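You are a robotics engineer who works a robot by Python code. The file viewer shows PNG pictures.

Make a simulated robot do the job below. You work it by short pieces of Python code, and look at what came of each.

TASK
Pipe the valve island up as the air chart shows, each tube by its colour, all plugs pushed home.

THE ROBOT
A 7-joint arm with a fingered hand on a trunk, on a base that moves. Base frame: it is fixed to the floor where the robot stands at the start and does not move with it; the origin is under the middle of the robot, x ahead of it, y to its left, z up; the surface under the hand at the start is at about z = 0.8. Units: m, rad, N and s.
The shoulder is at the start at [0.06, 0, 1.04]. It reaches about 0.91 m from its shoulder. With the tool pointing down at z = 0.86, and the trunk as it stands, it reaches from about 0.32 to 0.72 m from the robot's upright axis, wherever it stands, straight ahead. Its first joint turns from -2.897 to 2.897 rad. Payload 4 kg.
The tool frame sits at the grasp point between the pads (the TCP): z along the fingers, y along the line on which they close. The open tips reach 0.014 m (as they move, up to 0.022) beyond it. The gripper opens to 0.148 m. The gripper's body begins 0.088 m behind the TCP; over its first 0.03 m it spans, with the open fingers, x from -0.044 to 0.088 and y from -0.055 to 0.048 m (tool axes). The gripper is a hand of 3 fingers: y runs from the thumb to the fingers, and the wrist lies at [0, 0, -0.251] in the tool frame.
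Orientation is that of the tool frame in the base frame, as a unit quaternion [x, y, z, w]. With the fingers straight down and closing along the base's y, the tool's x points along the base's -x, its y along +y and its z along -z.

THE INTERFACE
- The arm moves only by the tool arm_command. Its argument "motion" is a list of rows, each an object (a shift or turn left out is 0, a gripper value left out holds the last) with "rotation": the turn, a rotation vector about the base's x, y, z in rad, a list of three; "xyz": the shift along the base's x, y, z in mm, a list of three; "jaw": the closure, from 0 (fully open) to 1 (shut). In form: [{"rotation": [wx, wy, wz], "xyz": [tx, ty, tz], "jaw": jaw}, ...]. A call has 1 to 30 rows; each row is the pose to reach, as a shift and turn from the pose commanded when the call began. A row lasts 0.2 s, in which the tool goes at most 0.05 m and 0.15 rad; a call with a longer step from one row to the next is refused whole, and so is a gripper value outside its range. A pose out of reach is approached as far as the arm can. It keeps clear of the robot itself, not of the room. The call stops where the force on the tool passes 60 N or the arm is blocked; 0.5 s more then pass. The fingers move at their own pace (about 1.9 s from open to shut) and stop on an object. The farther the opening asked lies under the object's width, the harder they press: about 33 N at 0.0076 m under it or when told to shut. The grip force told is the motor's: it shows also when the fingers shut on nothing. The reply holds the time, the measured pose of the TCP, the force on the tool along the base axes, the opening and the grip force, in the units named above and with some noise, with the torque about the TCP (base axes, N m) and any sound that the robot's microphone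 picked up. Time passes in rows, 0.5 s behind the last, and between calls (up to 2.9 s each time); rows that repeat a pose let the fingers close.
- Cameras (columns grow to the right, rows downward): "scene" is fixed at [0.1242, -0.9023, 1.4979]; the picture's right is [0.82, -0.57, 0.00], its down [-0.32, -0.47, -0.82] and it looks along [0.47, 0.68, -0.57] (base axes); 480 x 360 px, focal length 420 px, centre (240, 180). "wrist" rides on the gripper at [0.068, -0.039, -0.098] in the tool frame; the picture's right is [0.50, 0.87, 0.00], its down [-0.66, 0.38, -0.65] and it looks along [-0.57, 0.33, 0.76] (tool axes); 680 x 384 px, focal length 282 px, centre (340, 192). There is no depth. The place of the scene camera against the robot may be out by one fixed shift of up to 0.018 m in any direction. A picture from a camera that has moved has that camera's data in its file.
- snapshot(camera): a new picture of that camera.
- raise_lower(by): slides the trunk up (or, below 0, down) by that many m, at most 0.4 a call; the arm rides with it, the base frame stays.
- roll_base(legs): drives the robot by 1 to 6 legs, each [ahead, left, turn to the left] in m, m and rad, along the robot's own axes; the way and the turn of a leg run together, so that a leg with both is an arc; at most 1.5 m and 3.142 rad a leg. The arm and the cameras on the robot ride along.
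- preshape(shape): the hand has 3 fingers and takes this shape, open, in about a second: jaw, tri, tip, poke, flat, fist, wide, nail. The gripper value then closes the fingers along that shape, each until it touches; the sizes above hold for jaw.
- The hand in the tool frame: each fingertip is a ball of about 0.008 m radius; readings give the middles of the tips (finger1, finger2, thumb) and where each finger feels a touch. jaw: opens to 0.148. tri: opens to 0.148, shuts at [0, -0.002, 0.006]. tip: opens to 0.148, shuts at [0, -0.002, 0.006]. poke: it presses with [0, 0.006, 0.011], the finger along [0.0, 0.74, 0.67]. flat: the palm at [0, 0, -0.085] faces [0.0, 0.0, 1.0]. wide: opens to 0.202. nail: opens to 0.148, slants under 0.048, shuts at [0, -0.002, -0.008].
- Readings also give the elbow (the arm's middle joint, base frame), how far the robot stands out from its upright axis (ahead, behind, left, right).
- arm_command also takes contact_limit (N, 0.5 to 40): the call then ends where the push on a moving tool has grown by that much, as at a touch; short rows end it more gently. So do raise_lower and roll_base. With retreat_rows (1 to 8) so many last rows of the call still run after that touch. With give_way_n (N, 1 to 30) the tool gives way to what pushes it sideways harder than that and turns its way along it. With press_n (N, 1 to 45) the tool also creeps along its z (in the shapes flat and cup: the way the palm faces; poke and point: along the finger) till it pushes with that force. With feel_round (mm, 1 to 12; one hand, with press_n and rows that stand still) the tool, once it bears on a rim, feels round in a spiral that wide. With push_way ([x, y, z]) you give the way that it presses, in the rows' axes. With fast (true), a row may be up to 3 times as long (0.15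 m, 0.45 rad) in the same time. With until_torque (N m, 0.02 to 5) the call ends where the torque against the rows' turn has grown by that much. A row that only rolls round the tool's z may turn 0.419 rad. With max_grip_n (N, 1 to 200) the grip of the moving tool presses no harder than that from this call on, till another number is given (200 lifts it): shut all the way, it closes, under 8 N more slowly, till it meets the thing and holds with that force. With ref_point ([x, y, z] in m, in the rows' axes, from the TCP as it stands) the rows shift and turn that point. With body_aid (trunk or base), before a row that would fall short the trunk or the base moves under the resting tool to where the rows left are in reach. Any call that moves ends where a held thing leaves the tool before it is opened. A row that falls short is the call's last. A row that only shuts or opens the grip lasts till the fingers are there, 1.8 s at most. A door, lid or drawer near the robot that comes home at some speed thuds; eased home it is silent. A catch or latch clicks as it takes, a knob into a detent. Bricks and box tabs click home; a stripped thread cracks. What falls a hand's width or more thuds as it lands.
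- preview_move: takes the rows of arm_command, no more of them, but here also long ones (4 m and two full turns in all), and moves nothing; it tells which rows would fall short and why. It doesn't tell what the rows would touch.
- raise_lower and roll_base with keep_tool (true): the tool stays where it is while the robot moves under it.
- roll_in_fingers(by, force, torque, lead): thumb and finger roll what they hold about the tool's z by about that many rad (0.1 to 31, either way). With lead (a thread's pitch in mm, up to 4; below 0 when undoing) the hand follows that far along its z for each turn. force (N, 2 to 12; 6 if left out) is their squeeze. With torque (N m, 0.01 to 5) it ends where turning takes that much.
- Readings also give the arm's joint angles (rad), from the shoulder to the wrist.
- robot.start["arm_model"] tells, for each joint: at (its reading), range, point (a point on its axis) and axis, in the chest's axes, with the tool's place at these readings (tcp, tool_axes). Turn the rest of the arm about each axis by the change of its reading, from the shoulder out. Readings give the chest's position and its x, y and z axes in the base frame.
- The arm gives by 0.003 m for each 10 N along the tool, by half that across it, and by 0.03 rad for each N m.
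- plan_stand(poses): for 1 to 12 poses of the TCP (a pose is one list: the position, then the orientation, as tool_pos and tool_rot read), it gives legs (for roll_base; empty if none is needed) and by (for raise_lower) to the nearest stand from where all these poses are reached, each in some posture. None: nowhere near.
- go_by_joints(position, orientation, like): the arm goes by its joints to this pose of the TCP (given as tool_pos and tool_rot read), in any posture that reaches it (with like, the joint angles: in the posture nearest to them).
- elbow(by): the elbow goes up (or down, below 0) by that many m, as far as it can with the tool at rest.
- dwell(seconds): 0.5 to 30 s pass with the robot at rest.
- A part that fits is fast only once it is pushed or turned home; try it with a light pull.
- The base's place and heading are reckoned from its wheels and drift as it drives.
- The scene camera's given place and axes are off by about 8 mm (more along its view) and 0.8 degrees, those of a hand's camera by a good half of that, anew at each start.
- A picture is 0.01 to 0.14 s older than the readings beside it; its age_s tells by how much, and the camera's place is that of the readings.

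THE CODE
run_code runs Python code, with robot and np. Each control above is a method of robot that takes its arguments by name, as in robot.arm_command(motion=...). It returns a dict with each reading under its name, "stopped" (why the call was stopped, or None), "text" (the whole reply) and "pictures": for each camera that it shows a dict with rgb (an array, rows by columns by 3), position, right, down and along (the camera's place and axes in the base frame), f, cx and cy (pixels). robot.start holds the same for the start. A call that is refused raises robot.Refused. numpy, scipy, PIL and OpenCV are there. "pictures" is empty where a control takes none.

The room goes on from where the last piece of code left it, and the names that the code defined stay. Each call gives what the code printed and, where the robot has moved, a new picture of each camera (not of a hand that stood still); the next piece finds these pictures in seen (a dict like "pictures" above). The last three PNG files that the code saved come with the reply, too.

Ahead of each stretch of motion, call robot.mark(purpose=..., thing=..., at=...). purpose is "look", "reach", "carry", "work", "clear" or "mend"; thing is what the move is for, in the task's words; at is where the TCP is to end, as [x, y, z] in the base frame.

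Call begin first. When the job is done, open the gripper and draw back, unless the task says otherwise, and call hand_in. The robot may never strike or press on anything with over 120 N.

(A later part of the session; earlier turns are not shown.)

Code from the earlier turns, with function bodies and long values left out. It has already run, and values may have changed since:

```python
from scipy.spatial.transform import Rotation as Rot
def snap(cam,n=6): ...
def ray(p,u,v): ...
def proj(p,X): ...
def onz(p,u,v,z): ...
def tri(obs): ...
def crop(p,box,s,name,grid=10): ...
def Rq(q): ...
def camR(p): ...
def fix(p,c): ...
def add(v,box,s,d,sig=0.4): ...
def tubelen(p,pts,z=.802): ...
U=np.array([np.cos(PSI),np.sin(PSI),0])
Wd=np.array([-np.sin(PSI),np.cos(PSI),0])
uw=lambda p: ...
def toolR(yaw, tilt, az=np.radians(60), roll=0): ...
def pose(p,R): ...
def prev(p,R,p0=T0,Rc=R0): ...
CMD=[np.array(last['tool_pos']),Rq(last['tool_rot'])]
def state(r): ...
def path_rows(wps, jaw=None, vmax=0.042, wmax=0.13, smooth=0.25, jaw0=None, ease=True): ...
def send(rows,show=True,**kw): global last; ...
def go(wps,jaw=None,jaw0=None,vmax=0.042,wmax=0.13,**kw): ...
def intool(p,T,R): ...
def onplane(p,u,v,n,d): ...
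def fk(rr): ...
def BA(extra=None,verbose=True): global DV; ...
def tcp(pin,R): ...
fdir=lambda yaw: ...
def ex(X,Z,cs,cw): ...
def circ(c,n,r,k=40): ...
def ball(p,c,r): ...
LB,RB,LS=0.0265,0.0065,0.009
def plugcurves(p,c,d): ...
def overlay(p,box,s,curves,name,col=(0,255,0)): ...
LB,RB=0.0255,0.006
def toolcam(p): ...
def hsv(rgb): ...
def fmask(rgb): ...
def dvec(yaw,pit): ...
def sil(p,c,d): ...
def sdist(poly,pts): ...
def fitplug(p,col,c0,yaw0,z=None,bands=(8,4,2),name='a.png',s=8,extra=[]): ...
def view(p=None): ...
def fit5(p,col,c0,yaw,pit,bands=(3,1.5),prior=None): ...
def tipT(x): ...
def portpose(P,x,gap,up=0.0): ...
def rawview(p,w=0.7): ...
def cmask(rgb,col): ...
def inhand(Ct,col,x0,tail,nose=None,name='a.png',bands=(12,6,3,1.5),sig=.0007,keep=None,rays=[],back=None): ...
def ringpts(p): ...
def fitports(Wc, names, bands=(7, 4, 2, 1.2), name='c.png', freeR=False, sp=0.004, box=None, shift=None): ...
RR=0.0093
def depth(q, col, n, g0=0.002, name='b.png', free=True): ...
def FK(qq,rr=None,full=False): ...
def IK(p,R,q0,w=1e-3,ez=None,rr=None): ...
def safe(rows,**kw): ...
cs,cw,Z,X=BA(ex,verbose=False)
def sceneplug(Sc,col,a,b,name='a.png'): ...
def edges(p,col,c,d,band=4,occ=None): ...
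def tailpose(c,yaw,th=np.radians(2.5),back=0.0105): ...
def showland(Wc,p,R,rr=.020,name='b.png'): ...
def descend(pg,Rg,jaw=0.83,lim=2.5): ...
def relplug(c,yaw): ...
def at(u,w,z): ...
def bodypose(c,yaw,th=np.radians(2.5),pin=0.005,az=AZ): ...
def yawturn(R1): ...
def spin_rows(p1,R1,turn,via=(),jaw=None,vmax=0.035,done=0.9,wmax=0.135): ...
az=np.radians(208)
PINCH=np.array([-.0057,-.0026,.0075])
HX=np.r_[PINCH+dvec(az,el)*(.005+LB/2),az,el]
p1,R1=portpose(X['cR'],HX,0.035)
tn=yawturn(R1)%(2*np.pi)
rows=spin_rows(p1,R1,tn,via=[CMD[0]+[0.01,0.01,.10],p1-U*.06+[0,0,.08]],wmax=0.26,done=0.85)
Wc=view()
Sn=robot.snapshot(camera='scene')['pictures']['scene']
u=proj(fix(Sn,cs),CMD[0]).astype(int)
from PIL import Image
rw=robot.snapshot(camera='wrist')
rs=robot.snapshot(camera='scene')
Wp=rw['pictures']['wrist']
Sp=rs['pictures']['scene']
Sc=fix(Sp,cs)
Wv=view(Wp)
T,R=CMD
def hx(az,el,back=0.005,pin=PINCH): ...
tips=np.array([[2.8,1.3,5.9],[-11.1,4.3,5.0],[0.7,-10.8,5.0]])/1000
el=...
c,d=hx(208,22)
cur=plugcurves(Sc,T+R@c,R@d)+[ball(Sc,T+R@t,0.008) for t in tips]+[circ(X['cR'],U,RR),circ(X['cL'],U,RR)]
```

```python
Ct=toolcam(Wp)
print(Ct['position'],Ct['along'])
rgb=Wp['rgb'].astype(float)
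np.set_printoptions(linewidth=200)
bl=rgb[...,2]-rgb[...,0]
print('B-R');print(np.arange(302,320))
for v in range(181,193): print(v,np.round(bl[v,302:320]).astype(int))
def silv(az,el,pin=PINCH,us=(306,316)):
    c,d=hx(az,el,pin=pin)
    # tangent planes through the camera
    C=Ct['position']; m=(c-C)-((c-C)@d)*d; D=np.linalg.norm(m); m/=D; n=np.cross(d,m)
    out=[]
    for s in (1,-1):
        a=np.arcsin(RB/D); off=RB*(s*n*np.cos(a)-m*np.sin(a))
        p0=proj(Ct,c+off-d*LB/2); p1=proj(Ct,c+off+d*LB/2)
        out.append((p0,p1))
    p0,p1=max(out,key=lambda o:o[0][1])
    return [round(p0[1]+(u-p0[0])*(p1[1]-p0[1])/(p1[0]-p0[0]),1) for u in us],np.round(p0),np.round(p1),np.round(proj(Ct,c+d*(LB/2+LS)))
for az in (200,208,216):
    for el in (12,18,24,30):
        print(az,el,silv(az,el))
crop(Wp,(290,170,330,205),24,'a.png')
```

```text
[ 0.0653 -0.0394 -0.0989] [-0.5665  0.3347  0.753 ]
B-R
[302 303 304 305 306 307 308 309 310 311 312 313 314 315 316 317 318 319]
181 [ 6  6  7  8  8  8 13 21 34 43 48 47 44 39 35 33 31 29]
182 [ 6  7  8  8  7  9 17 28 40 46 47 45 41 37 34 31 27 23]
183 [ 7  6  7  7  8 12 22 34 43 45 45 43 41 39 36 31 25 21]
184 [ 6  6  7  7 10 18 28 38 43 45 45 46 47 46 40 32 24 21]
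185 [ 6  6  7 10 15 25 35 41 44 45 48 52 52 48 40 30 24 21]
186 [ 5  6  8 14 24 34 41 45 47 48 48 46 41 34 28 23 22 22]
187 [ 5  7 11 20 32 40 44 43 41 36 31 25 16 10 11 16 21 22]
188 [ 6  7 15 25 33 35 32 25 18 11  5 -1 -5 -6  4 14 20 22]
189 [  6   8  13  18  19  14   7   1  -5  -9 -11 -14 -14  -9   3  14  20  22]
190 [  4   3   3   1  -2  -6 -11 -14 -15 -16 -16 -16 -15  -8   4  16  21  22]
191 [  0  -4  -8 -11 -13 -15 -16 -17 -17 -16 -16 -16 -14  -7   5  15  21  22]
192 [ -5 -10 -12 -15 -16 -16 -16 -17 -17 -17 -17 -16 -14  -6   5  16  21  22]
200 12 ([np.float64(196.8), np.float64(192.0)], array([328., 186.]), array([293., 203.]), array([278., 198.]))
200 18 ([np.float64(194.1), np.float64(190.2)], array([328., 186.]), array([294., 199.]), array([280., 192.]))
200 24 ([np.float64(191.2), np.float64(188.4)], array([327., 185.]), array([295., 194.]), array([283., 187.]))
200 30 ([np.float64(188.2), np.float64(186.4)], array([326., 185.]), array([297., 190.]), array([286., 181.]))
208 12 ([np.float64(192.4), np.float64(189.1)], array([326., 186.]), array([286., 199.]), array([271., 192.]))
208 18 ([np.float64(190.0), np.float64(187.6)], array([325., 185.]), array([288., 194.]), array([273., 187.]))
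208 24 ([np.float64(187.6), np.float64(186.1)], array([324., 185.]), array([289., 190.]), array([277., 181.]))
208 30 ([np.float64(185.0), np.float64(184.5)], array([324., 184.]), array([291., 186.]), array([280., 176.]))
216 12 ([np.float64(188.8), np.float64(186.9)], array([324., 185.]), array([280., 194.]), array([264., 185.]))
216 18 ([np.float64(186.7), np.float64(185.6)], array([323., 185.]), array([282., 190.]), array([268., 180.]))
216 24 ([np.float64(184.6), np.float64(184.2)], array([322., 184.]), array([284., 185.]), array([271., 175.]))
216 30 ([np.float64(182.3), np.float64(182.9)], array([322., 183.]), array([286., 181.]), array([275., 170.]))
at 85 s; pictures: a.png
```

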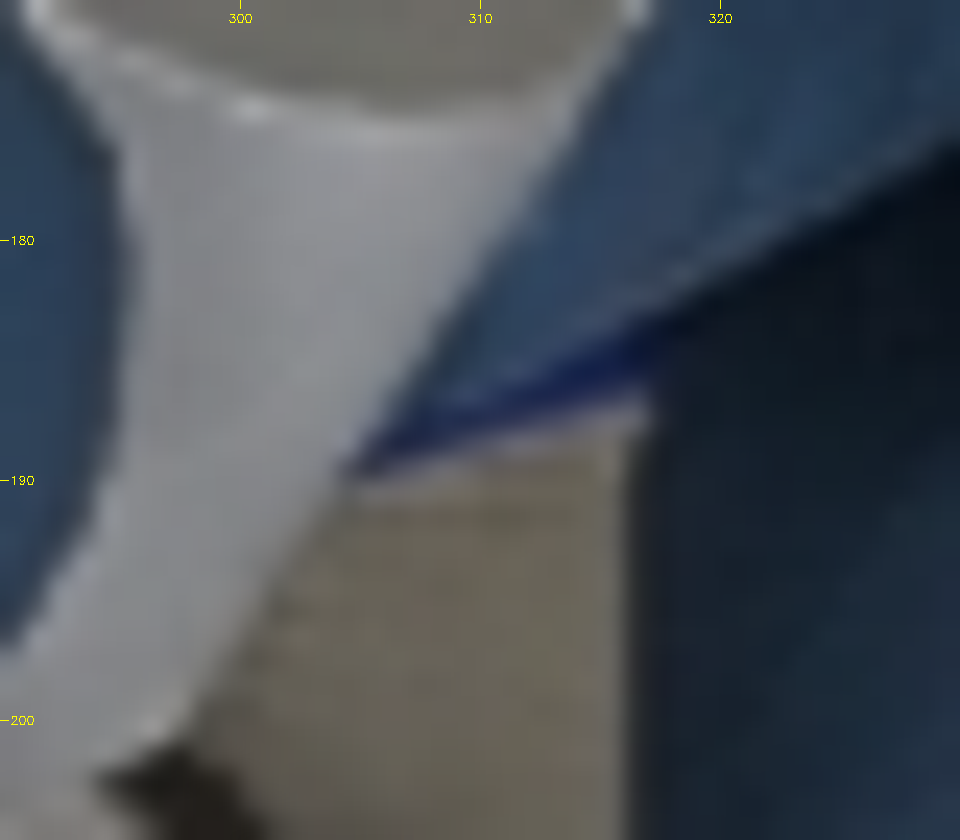

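```python
from scipy.optimize import least_squares
def lum(p): 
    a=p['rgb'].astype(float); return a@np.array([0.299,0.587,0.114])
L=lum(Wp)
print(np.arange(303,319))
for v in range(182,194): print(v,np.round(L[v,303:319]).astype(int))
Ls=lum(Sp); bs=Sp['rgb'][...,2].astype(float)-Sp['rgb'][...,0]
print('scene lum',np.arange(228,244))
for v in range(132,145): print(v,np.round(Ls[v,228:244]).astype(int),np.round(bs[v,228:244]).astype(int))
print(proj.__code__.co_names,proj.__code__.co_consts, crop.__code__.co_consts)
print({k:Wp[k] for k in ('f','cx','cy')},{k:Sc[k] for k in ('f','cx','cy')},{k:Ct[k] for k in ('f','cx','cy')})
```

```text
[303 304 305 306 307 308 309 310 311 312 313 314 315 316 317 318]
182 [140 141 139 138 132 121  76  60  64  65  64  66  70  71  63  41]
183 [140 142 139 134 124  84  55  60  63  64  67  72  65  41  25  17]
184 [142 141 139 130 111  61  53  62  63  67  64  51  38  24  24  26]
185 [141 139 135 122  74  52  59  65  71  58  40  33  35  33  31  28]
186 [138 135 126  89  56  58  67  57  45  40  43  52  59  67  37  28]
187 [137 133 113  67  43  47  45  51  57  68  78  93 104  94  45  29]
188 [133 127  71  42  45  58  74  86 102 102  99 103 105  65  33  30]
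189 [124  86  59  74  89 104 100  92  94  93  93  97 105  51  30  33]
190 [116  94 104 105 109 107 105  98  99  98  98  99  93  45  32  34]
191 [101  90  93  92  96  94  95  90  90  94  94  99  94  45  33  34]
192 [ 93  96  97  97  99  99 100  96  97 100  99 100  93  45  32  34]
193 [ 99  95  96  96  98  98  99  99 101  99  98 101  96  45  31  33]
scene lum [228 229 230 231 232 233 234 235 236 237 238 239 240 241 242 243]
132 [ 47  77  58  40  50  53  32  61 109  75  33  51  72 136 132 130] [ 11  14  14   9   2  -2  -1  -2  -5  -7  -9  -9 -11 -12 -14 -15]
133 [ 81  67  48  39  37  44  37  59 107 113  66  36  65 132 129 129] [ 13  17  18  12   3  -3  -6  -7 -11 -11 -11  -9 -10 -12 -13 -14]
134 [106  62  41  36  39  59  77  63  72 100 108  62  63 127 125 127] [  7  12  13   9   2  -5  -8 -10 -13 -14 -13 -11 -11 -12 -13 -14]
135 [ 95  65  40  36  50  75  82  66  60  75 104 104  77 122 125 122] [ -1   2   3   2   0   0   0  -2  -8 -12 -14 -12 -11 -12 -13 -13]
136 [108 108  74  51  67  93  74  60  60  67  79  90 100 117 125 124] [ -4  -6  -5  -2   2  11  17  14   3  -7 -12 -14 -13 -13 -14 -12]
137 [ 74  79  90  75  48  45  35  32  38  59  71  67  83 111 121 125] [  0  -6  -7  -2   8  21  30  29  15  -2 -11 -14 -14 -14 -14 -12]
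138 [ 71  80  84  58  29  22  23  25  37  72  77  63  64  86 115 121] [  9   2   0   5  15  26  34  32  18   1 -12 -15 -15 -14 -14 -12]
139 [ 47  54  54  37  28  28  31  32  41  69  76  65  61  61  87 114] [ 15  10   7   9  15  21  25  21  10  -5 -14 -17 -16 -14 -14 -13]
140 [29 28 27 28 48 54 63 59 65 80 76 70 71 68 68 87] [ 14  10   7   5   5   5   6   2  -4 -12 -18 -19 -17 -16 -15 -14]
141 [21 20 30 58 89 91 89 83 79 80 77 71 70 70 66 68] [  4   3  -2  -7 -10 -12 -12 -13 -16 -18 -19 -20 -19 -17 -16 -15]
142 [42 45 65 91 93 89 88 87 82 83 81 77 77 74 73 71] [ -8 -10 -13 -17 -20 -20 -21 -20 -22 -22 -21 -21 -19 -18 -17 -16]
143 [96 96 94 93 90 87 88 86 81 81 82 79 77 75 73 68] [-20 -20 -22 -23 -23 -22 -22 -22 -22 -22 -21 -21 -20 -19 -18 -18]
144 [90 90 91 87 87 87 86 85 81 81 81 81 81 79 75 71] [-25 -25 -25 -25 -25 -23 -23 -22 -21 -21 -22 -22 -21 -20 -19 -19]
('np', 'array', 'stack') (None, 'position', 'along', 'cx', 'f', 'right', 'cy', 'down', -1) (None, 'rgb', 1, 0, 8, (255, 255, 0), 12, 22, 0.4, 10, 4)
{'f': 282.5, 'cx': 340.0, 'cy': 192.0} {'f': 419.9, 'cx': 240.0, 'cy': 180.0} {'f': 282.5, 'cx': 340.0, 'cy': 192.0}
at 85 s; pictures: none, as the robot has not moved
```

```python
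def silline(Ct,c,d,us):
    C=Ct['position']; m=(c-C)-((c-C)@d)*d; D=np.linalg.norm(m); m/=D; n=np.cross(d,m)
    out=[]
    for s in (1,-1):
        a=np.arcsin(RB/D); off=RB*(s*n*np.cos(a)-m*np.sin(a))
        out.append((proj(Ct,c+off-d*LB/2),proj(Ct,c+off+d*LB/2)))
    p0,p1=max(out,key=lambda o:o[0][1])
    return np.array([p0[1]+(u-p0[0])*(p1[1]-p0[1])/(p1[0]-p0[0]) for u in us])
def fit2(T,R,sl,sc_pt,sc_front,cLpx,az0=208,saz=6,show=True):
    def unpack(z):
        az,el,dz,dl,df=z[:5]; off=z[5:8]/1000
        f=dvec(np.radians(az0),0); l=dvec(np.radians(az0-90),0)
        c,d=hx(az,el,pin=PINCH+np.array([0,0,dz/1000])+l*dl/1000+f*df/1000)
        return c,d,off
    def res(z):
        c,d,off=unpack(z); r=[]
        v=silline(Ct,c,d,(sl[0],sl[2]))
        r+=[((v[0]+v[1])-(sl[1]+sl[3]))/2/0.5,((v[1]-v[0])-(sl[3]-sl[1]))/0.2]
        cb=T+off+R@c; db=R@d
        a=proj(Sc,cb); b=proj(Sc,cb+db*LB/2)
        r+=[(a[1]+(sc_pt[0]-a[0])*(b[1]-a[1])/(b[0]-a[0])-sc_pt[1])/0.2,(b[0]-sc_front)/0.4]
        r+=list((proj(Ct,R.T@(X['cL']-T-off))-cLpx)/0.7)
        r+=[(z[0]-az0)/saz,z[2]/1.0,z[3]/0.8,z[4]/0.8]+list(z[5:8]/1.0)
        return np.array(r)
    s=least_squares(res,[az0,20,0,0,0,0,0,0.])
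    cov=np.linalg.inv(s.jac.T@s.jac)
    def tp(z):
        c,d,off=unpack(z); t=T+off+R@(c+d*(LB/2+LS))-X['cR']; return np.array([t@U,t@Wd,t[2]])*1000
    J=np.array([(tp(s.x+1e-3*e)-tp(s.x))/1e-3 for e in np.eye(8)]).T
    if show: print('z',np.round(s.x,1),'res',np.round(s.fun,1),'\ntip-port (u,w,z)',np.round(tp(s.x),1),'sd',np.round(np.sqrt(np.diag(J@cov@J.T)),1))
    return unpack(s.x)
c,d,off=fit2(T,R,(306,189.6,316,186.45),(234.5,138.55),236.2,np.array([306.7,272.3]))
print(c,d,off,R@d)
```

```text
z [201.7  21.6   1.3  -0.4   0.3  -0.2   0.   -0.8] res [-0.3  0.7 -1.3 -1.2  0.7  0.7 -1.1  1.3 -0.5  0.3 -0.2  0.  -0.8] 
tip-port (u,w,z) [-35.5   3.6  -8.6] sd [0.9 1.8 1.8]
[-0.0211 -0.0092  0.0153] [-0.8641 -0.3437  0.3676] [-0.0002  0.     -0.0008] [ 0.9854 -0.0301 -0.1673]
at 85 s; pictures: none, as the robot has not moved
```

```python
c,d=hx(203,22,pin=PINCH+np.array([0,0,0.0012]))
HX=np.r_[c,np.radians(203),np.radians(22)]
p1,R1=portpose(X['cR'],HX,0.008)
print(p1,R1@d,U,'tip',(p1+R1@tipT(HX)-X['cR'])*1000)
p1=p1+np.array([0,0,0.0006])
robot.mark(purpose='carry',thing='blue tube plug to clamp OPEN port',at=[float(v) for v in p1])
rows=path_rows([(p1,R1)],vmax=0.012,wmax=0.06)
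print(len(rows))
r=safe(rows)
```

```text
[0.7757 0.0453 0.8566] [ 0.991 -0.134 -0.   ] [ 0.991 -0.134  0.   ] tip [-7.9279  1.0719  0.    ]
5
time: 86.5
tool_pos: [0.7784, 0.0467, 0.8576]
tool_rot: [-0.131, 0.973, -0.052, 0.185]
ft_force: [-0.1, 0.3, -0.8]
ft_torque: [-0.01, 0.01, 0.05]
width: 0.0053
gripper_force: 4.6
fingertips: [[0.0028, 0.0013, 0.0059], [-0.0111, 0.0043, 0.005], [0.0007, -0.0108, 0.005]]
touch: [-, [-0.0115, -0.0006, 0.0131], -]
joint angles: [0.021, 0.728, 0.199, 1.543, -0.358, 0.52, -1.588]
joints allow a turn about the tool's z of: [5.585, -1.92]
trunk travel left (down, up): [-0.474, 0.116]
err mm [2.7 1.4 0.4] deg [-0.16 -0.13  0.01]
at 86 s; pictures: scene, wrist
```

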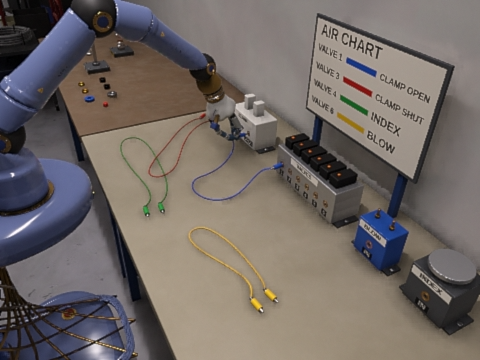

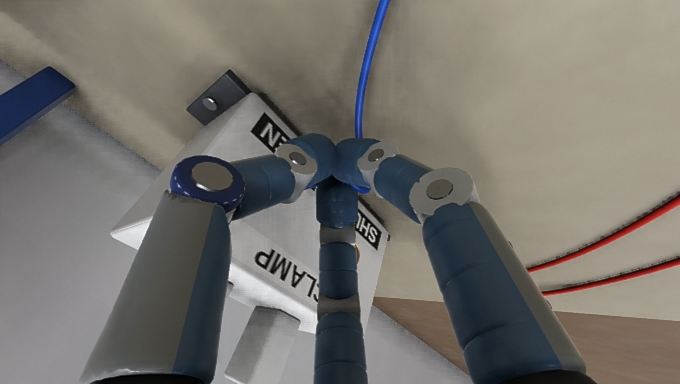

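```python
Wp=seen['wrist']; Sp=seen['scene']; Sc=fix(Sp,cs); Ct=toolcam(Wp)
crop(Sp,(220,110,270,150),20,'a.png')
crop(Wp,(280,160,380,275),8,'b.png')
L=lum(Wp)
print(np.arange(303,319))
for v in range(180,192): print(v,np.round(L[v,303:319]).astype(int))
Ls=lum(Sp); bs=Sp['rgb'][...,2].astype(float)-Sp['rgb'][...,0]
print('scene lum',np.arange(238,254))
for v in range(128,141): print(v,np.round(Ls[v,238:254]).astype(int),np.round(bs[v,238:254]).astype(int))
T,R=CMD
c=HX[:3]; d=dvec(HX[3],HX[4])
overlay(Sc,(220,110,270,150),20,plugcurves(Sc,T+R@c,R@d)+[ball(Sc,T+R@t,0.008) for t in tips]+[circ(X['cR'],U,RR)],'c.png')
```

```text
[303 304 305 306 307 308 309 310 311 312 313 314 315 316 317 318]
180 [130 130 128 127 125 120 112  86  66  60  61  61  62  63  57  56]
181 [127 127 128 125 124 116  99  69  58  59  59  60  63  61  61  73]
182 [121 125 123 121 119 108  70  55  58  59  59  62  67  69  59  37]
183 [117 118 119 118 110  76  50  54  57  61  63  71  62  37  18  14]
184 [115 116 114 112  94  55  49  55  61  67  62  46  31  17  17  25]
185 [109 110 107 103  64  50  57  64  73  58  41  32  32  34  33  28]
186 [105 103  99  69  49  58  72  62  47  40  44  48  56  95  45  24]
187 [102  99  86  57  48  50  51  51  52  53  51  32  65 146  65  24]
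188 [96 94 58 46 52 69 90 91 52 19 17 29 78 91 42 25]
189 [ 86  71  70  98 119 141 132 135 122  59  14  57 139  67  27  26]
190 [108 145 159 143 136 136 130 132 139 126  61  76 139  62  27  28]
191 [142 155 151 144 133 130 127 127 135 139 126 130 137  59  27  28]
scene lum [238 239 240 241 242 243 244 245 246 247 248 249 250 251 252 253]
128 [ 40  62  88 113  80  87 134 135 131 131 127 125 125 130 127 129] [  1   2  -1  -5  -8  -9 -11 -12 -14 -14 -13 -12 -13 -12 -12 -13]
129 [ 40  71  85 104 106 133 138 133 130 128 124 124 123 126 127 129] [  4   5   1  -6 -10 -12 -13 -12 -14 -15 -14 -13 -14 -13 -12 -13]
130 [ 45  36  50 102 136 142 137 134 134 119 120 125 128 130 129 130] [  3   5   1  -6 -11 -13 -13 -14 -14 -16 -15 -14 -14 -13 -13 -12]
131 [ 46  28  64 135 145 139 139 140 137  85  73 102 128 130 130 128] [  1   2   0  -3  -6  -6  -7 -11 -14 -16 -17 -15 -14 -13 -12 -11]
132 [ 41  48  94 149 145 124 129 141 138  84  74  92 130 131 129 127] [ -1   4   9  12  14  16  10   0 -11 -17 -19 -17 -14 -12 -11 -11]
133 [ 51  64  65  82  80  69  72  88  91  64  44  74 130 128 124 124] [ -1  10  28  40  46  46  35  14  -5 -16 -18 -18 -13 -11 -11 -11]
134 [ 60  66  54  48  45  44  40  50  72  81  52  67 127 126 124 124] [ -1  19  44  61  66  62  47  22  -2 -14 -18 -17 -13 -11 -10 -11]
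135 [ 62  35  35  37  37  38  34  75 131 130  72  68 123 124 122 120] [  1  20  44  57  58  52  39  17  -2 -12 -16 -15 -13 -12 -11 -11]
136 [ 36  19  36  45  59  69  40  68 116 127 112 101 120 124 122 122] [  4  18  31  34  30  26  18   6  -5 -12 -13 -14 -13 -11 -11 -12]
137 [ 27  38  59  91 119 122  61  35  64  93 118 119 119 123 120 121] [  7  11  14  11   6   2  -1  -4  -7 -11 -12 -12 -12 -11 -11 -12]
138 [ 32  45  55  81 116 124  61  50  72  70  91 114 118 119 116 118] [  5   2  -1  -5  -7  -9  -8  -8  -9  -9 -10 -12 -12 -11 -11 -13]
139 [ 47  52  49  52  83 115  79  96  89  55  53  90 116 120 117 117] [ -3  -6 -10 -11 -12 -11 -10  -9  -8  -9 -10 -10 -10 -11 -11 -12]
140 [ 74  68  55  48  54  81 100  75  55  84  78  66  90 114 116 115] [-12 -13 -14 -13 -13 -12 -10  -9  -8  -8  -9  -8 -10 -10 -11 -12]
at 86 s; pictures: a.png, b.png, c.png
```

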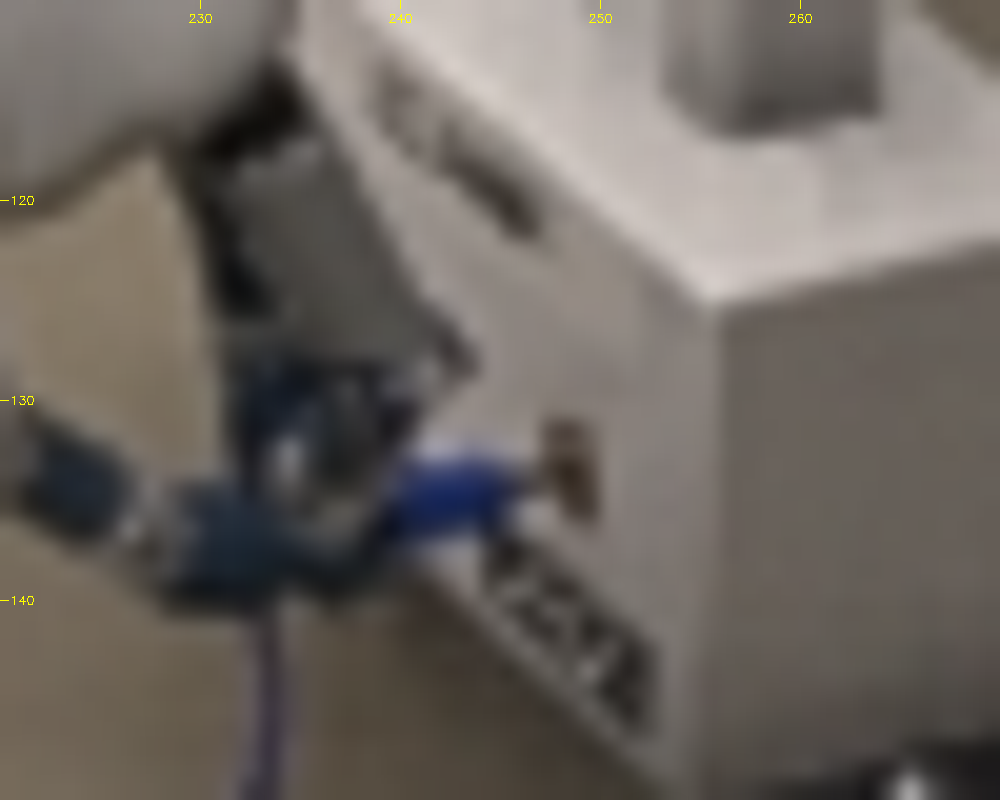

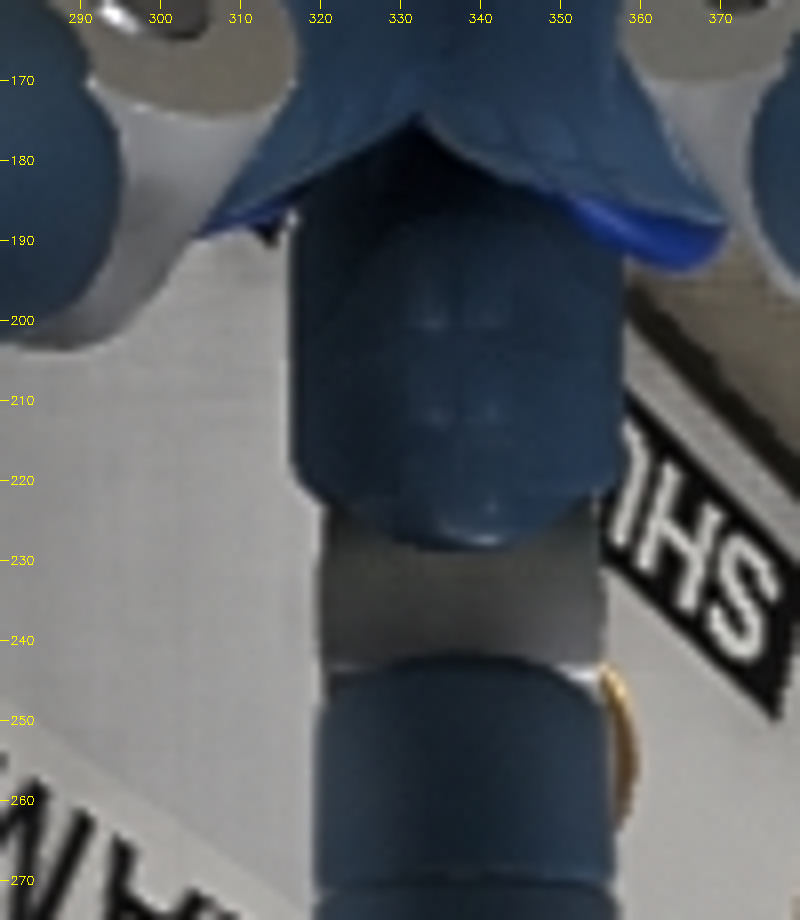

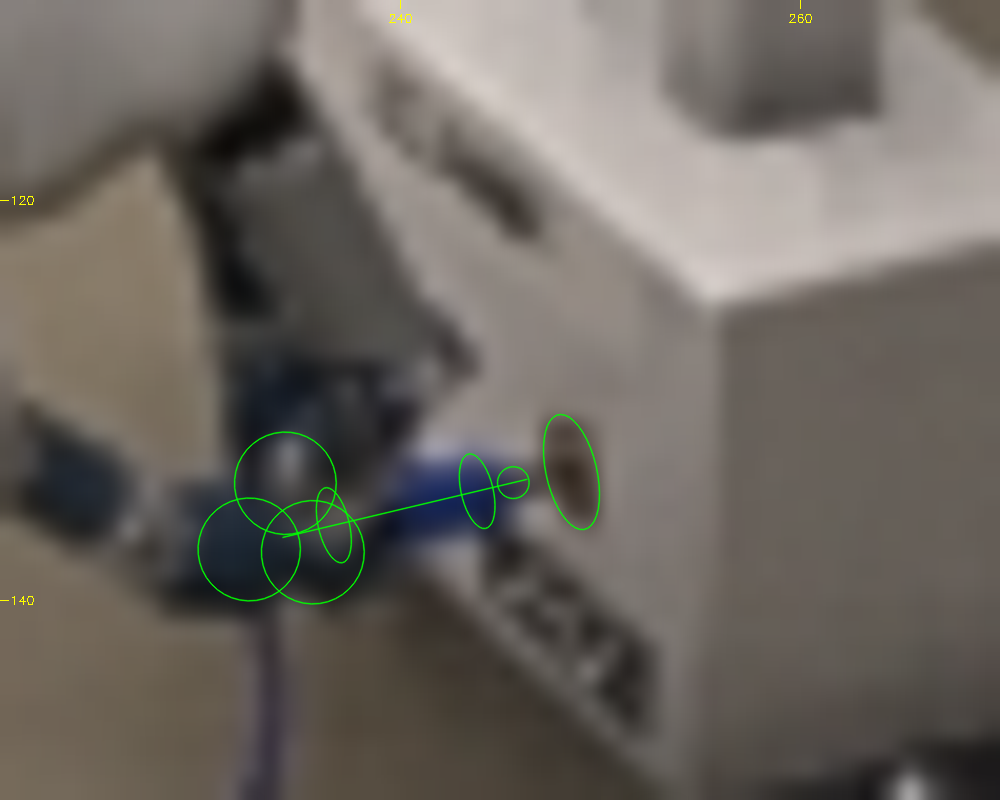

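```python
Wv=view(Wp)
edges=[[X['ctl'],X['ctr']],[X['ctr'],X['ctr']*[1,1,0]+[0,0,0.8013]],[X['ctl'],X['ctl']*[1,1,0]+[0,0,0.8013]]]
cur=[circ(X['cL'],U,RR),circ(X['cR'],U,RR),circ(X['cR'],U,0.0033)]+[np.array(e) for e in edges]+plugcurves(Wv,T+R@c,R@d)
overlay(Wv,(230,140,400,290),7,cur,'a.png')
overlay(Wv,(90,70,420,380),3,cur,'b.png')
print(proj(Wv,circ(X['cL'],U,RR)).max(0),proj(Wv,X['cR']),proj(Wv,X['ctr']),proj(Wv,X['ctl']))
print('sliver pred',silline(Ct,c,d,(306,316)))
print('tip px',proj(Ct,tipT(HX)))
```

```text
[359.2771 267.4814] [272.4309 186.8737] [150.7687 218.1697] [362.5884 342.4371]
sliver pred [189.2002 186.5065]
tip px [279.7766 185.2164]
at 86 s; pictures: a.png, b.png
```

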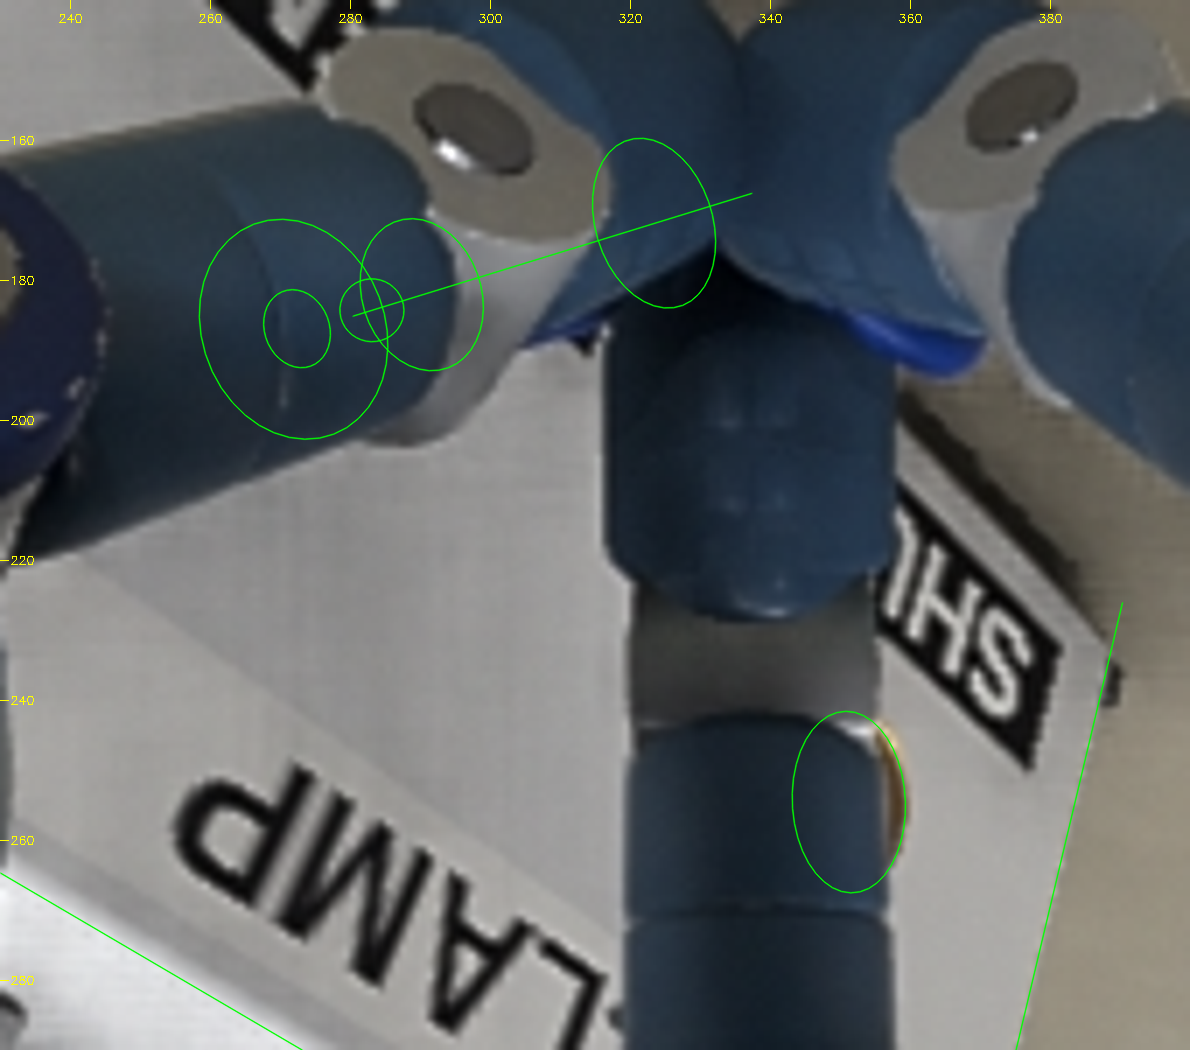

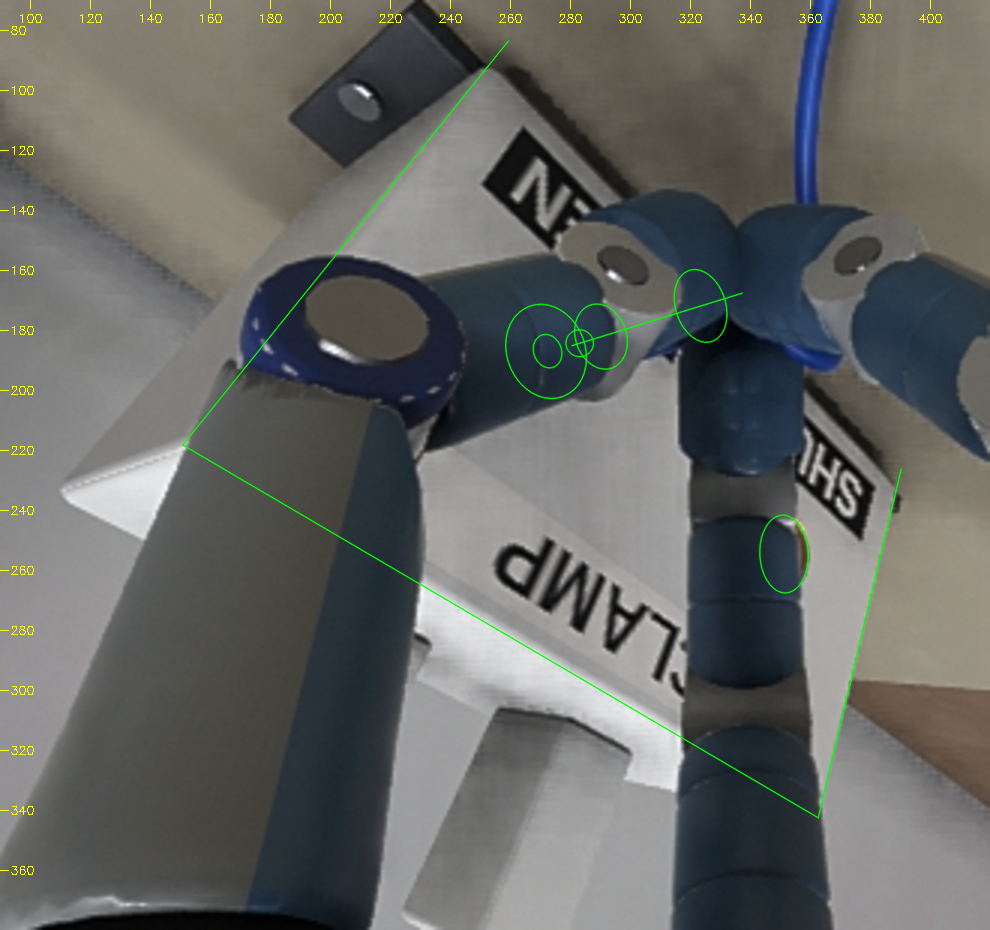

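```python
p1=CMD[0]+U*0.0115
robot.mark(purpose='work',thing='push blue plug into clamp OPEN port',at=[float(v) for v in p1])
rows=path_rows([(p1,CMD[1])],vmax=0.003,ease=False)
r=safe(rows,contact_limit=5)
def look2(sb=(220,110,270,150),wb=(260,140,400,275)):
    global Wp,Sp,Sc,Ct
    Wp=robot.snapshot(camera='wrist')['pictures']['wrist']; Sp=robot.snapshot(camera='scene')['pictures']['scene']; Sc=fix(Sp,cs); Ct=toolcam(Wp)
    crop(Sp,sb,20,'a.png'); crop(Wp,wb,7,'b.png')
look2()
```

```text
time: 87.6
tool_pos: [0.7859, 0.0456, 0.8562]
tool_rot: [-0.132, 0.973, -0.052, 0.183]
ft_force: [-3.6, 1.4, 0.3]
ft_torque: [-0.02, 0.02, 0.03]
width: 0.0049
gripper_force: 5.2
fingertips: [[0.0038, 0.0018, 0.0064], [-0.0115, 0.0057, 0.0054], [-0.0001, -0.0093, 0.0052]]
touch: [-, [-0.0124, -0.0002, 0.0126], [-0.0015, -0.0052, 0.0078]]
joint angles: [0.024, 0.752, 0.206, 1.497, -0.354, 0.546, -1.6]
joints allow a turn about the tool's z of: [5.585, -1.745]
trunk travel left (down, up): [-0.474, 0.116]
err mm [-1.2  1.9 -1. ] deg [-0.21  0.1   0.11]
at 88 s; pictures: scene, wrist, a.png, b.png
```

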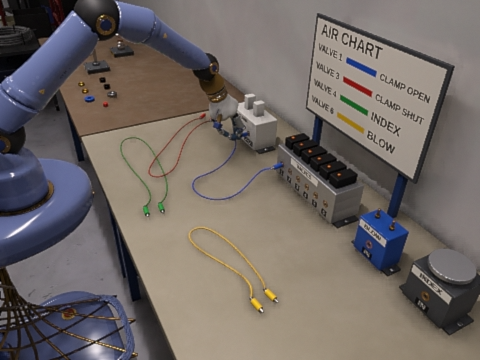

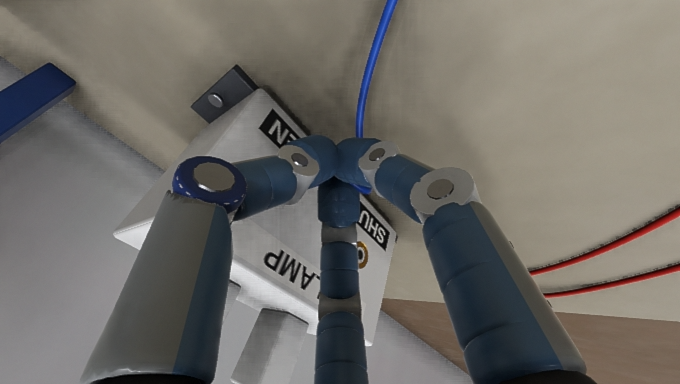

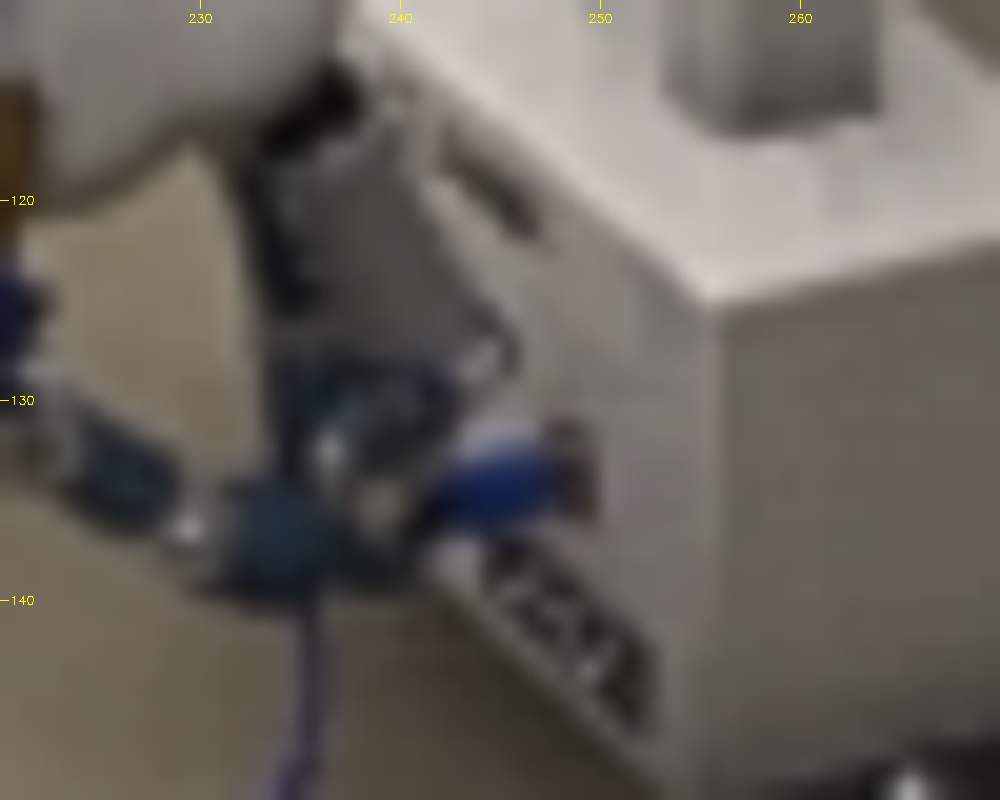

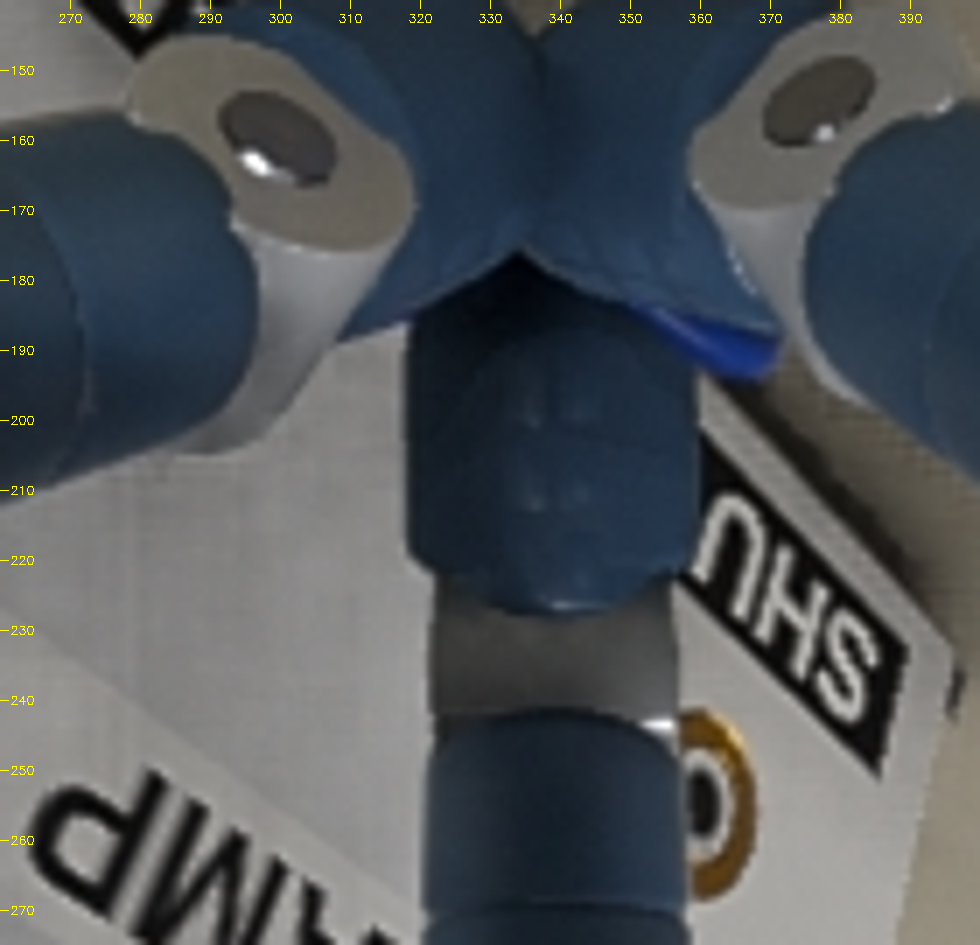

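```python
p1=CMD[0]+U*0.008
robot.mark(purpose='work',thing='push blue plug home in clamp OPEN port',at=[float(v) for v in p1])
rows=path_rows([(p1,CMD[1])],vmax=0.002,ease=False)
r=safe(rows,contact_limit=14)
print(r['text'])
look2()
```

```text
time: 89.1
tool_pos: [0.7905, 0.0438, 0.8572]
tool_rot: [-0.132, 0.973, -0.052, 0.182]
ft_force: [-10.2, 2.7, -0.1]
ft_torque: [0.02, 0.05, 0.01]
width: 0.0044
gripper_force: 8.9
fingertips: [[0.005, 0.0034, 0.0069], [-0.0105, 0.0065, 0.0053], [-0.0009, -0.0082, 0.0044]]
touch: [[0.0005, 0.0007, 0.0087], [-0.0113, 0.001, 0.0126], [-0.002, -0.0047, 0.0086]]
joint angles: [0.024, 0.77, 0.211, 1.464, -0.354, 0.564, -1.607]
joints allow a turn about the tool's z of: [5.585, -1.745]
trunk travel left (down, up): [-0.474, 0.116]
err mm [-4.5  1.2  0. ] deg [-0.22  0.21  0.1 ]
time: 89.1
tool_pos: [0.7905, 0.0438, 0.8572]
tool_rot: [-0.132, 0.973, -0.052, 0.182]
ft_force: [-10.2, 2.7, -0.1]
ft_torque: [0.02, 0.05, 0.01]
width: 0.0044
gripper_force: 8.9
shape: jaw
fingertips: [[0.005, 0.0034, 0.0069], [-0.0105, 0.0065, 0.0053], [-0.0009, -0.0082, 0.0044]]
touch: [[0.0005, 0.0007, 0.0087], [-0.0113, 0.001, 0.0126], [-0.002, -0.0047, 0.0086]]
joint angles: [0.024, 0.77, 0.211, 1.464, -0.354, 0.564, -1.607]
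elbow: [0.4247, 0.0331, 1.253]
joints allow a turn about the tool's z of: [5.585, -1.745]
trunk travel left (down, up): [-0.474, 0.116]
robot x, y, heading: [0.1021, 0.0719, -0.134]
stands out: [0.712, 0.353, 0.318, 0.311]
chest position: [0.1016, 0.0764, 1.0384]
chest axes: [[0.9913, -0.1316, 0.0008], [0.1316, 0.9913, -0.0001], [-0.0008, 0.0002, 1.0]]
at 89 s; pictures: scene, wrist, a.png, b.png
```

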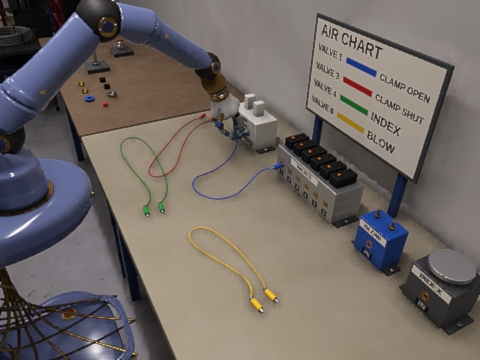

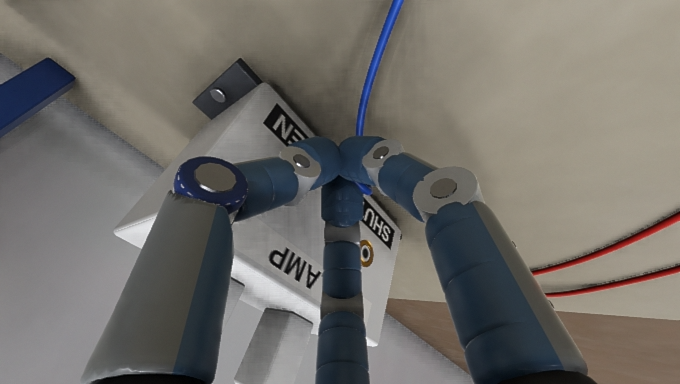

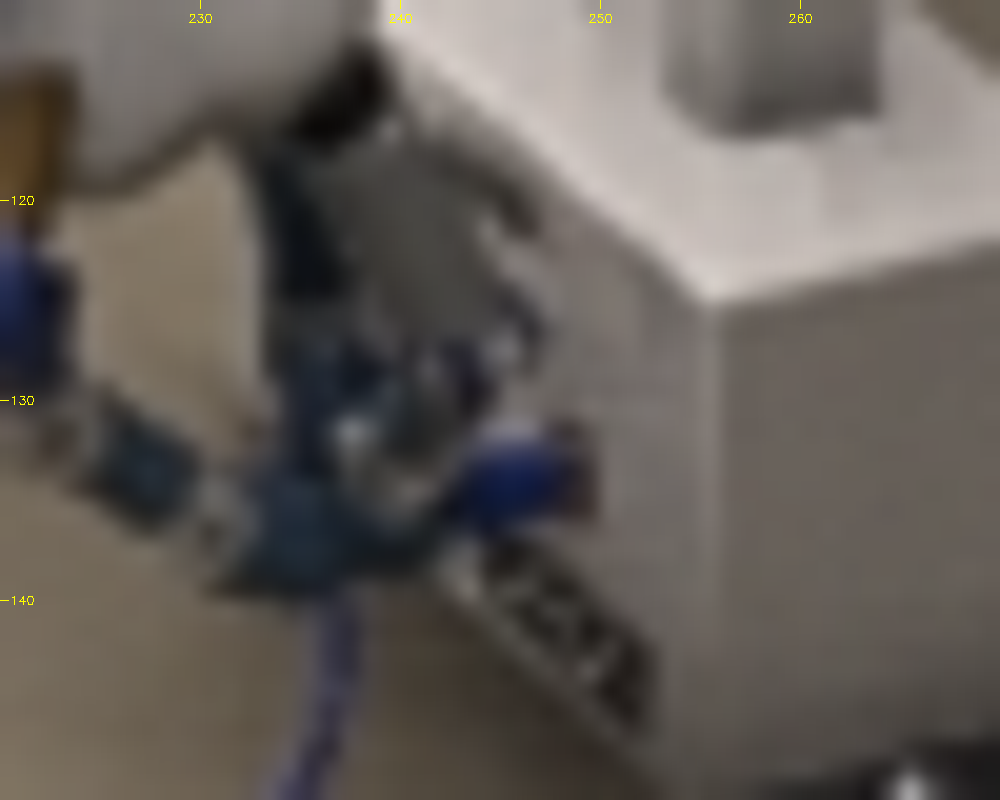

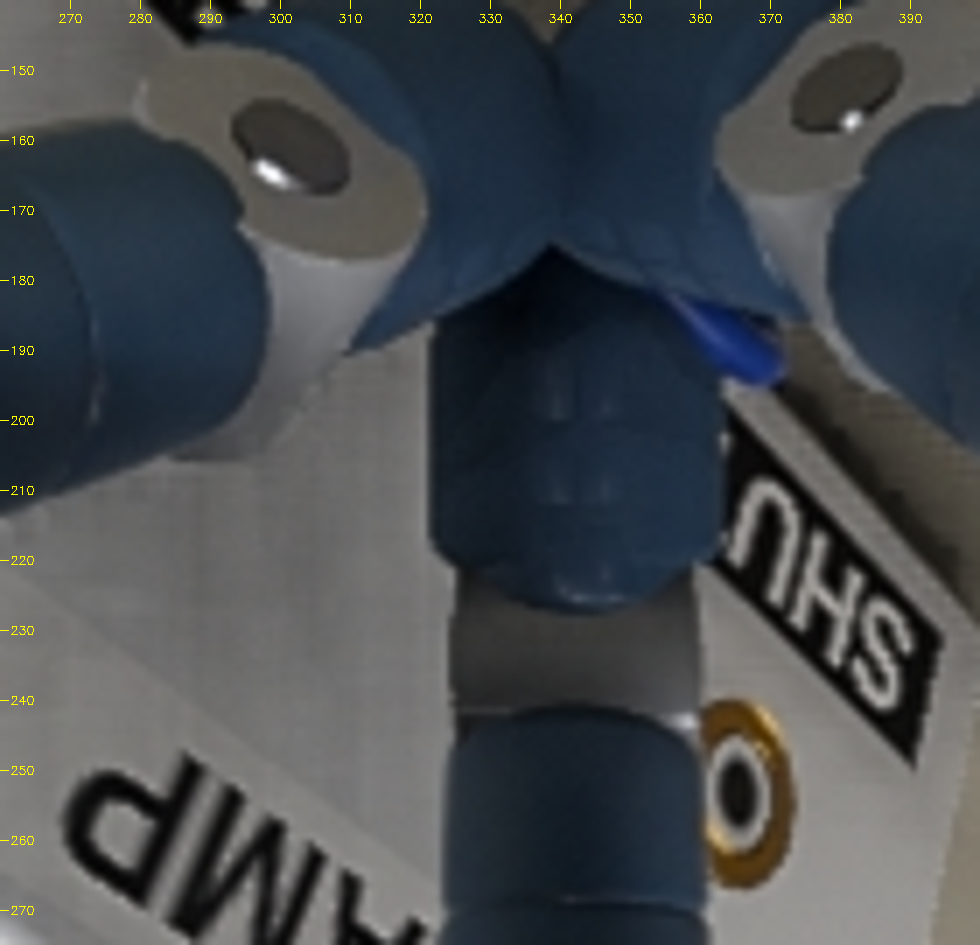

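```python
def blob(Sp,box=(238,126,254,141)):
    a=Sp['rgb'].astype(float)[box[1]:box[3],box[0]:box[2]]
    L=a@np.array([0.299,0.587,0.114]); b=a[...,2]-a[...,0]
    for v in range(L.shape[0]): print(box[1]+v,np.round(L[v]).astype(int),np.round(b[v]).astype(int))
blob(Sp,(241,130,252,138))
p1=CMD[0]+U*0.008
rows=path_rows([(p1,CMD[1])],jaw=1.0,jaw0=1.0,vmax=0.002,ease=False)
r=safe(rows,contact_limit=12,max_grip_n=30)
look2()
blob(Sp,(241,130,252,138))
```

```text
130 [ 45  48  34  70 110 109  95  96 111 110 114] [  1  -1   0  -2  -5  -7  -9 -10 -11 -10 -10]
131 [ 40  47  60 104 122 115  72  59  85 105 109] [  0  -1   2   6   7   5   0  -7 -10 -10 -10]
132 [ 44  62  69  74  72  66  59  61  76 107 109] [ -2   0  11  22  29  29  18   2  -8 -10  -9]
133 [ 61  65  43  37  40  37  37  36  60 107 109] [ -6   2  20  37  47  46  30   8  -7 -10 -10]
134 [ 77  41  25  26  29  26  27  39  57 108 110] [ -4   7  25  41  47  43  26   4  -9 -11  -9]
135 [ 43  20  24  23  29  33  40  43  58 105 104] [  3  11  24  33  34  25  11  -4 -12 -11 -10]
136 [ 33  39  41  26  43  65  81  79  83  98 104] [  7  10  15  17  14   7  -2  -9 -12 -12 -11]
137 [ 37  67  81  43  27  42  65  87  98 102 104] [  5   3   2   1  -1  -4  -7 -11 -12 -12 -12]
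time: 90.6
tool_pos: [0.7955, 0.044, 0.8562]
tool_rot: [-0.132, 0.974, -0.051, 0.179]
ft_force: [-19.9, 3.2, 1.4]
ft_torque: [0.02, 0.16, 0.04]
width: 0.0036
gripper_force: 5.2
fingertips: [[0.005, 0.0034, 0.0069], [-0.0075, 0.0064, 0.0055], [-0.0005, -0.0058, 0.0035]]
touch: [[0.0006, 0.0011, 0.0093], [-0.0087, 0.0017, 0.012], [-0.0024, -0.0043, 0.0088]]
joint angles: [0.028, 0.791, 0.216, 1.426, -0.351, 0.59, -1.616]
joints allow a turn about the tool's z of: [5.585, -1.745]
trunk travel left (down, up): [-0.474, 0.116]
heard: snap
err mm [-7.4  2.4 -1. ] deg [-0.15  0.58  0.09]
130 [ 41  37  42  37  57  94  92  97 109 107 111] [ 10   5   0  -1  -1  -4  -6  -8  -9 -10 -10]
131 [ 37  40  52  66 100 106  69  55  82 101 104] [  7   3   1   3   6   8   8   2  -5  -8 -10]
132 [ 44  48  60  63  70  61  40  39  73 106 102] [ 1  0  3 14 24 30 29 17  2 -7 -9]
133 [ 77  62  48  36  35  29  29  23  52 103 101] [ -6  -3   7  23  37  43  39  25   6  -6 -10]
134 [ 86  51  26  25  24  21  19  15  46 102 101] [ -4   0  11  25  37  39  33  18   2  -7 -10]
135 [60 35 30 28 27 32 37 33 51 99 99] [  1   4  13  21  26  23  16   5  -5  -9 -10]
136 [32 30 42 34 42 60 77 74 77 91 97] [  4   4   8  12  11   7  -1  -7 -10 -11 -11]
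137 [32 52 72 42 25 40 62 79 92 94 96] [  1  -1  -1   1   0  -4  -8 -10 -12 -11 -11]
at 91 s; pictures: scene, wrist, a.png, b.png
```

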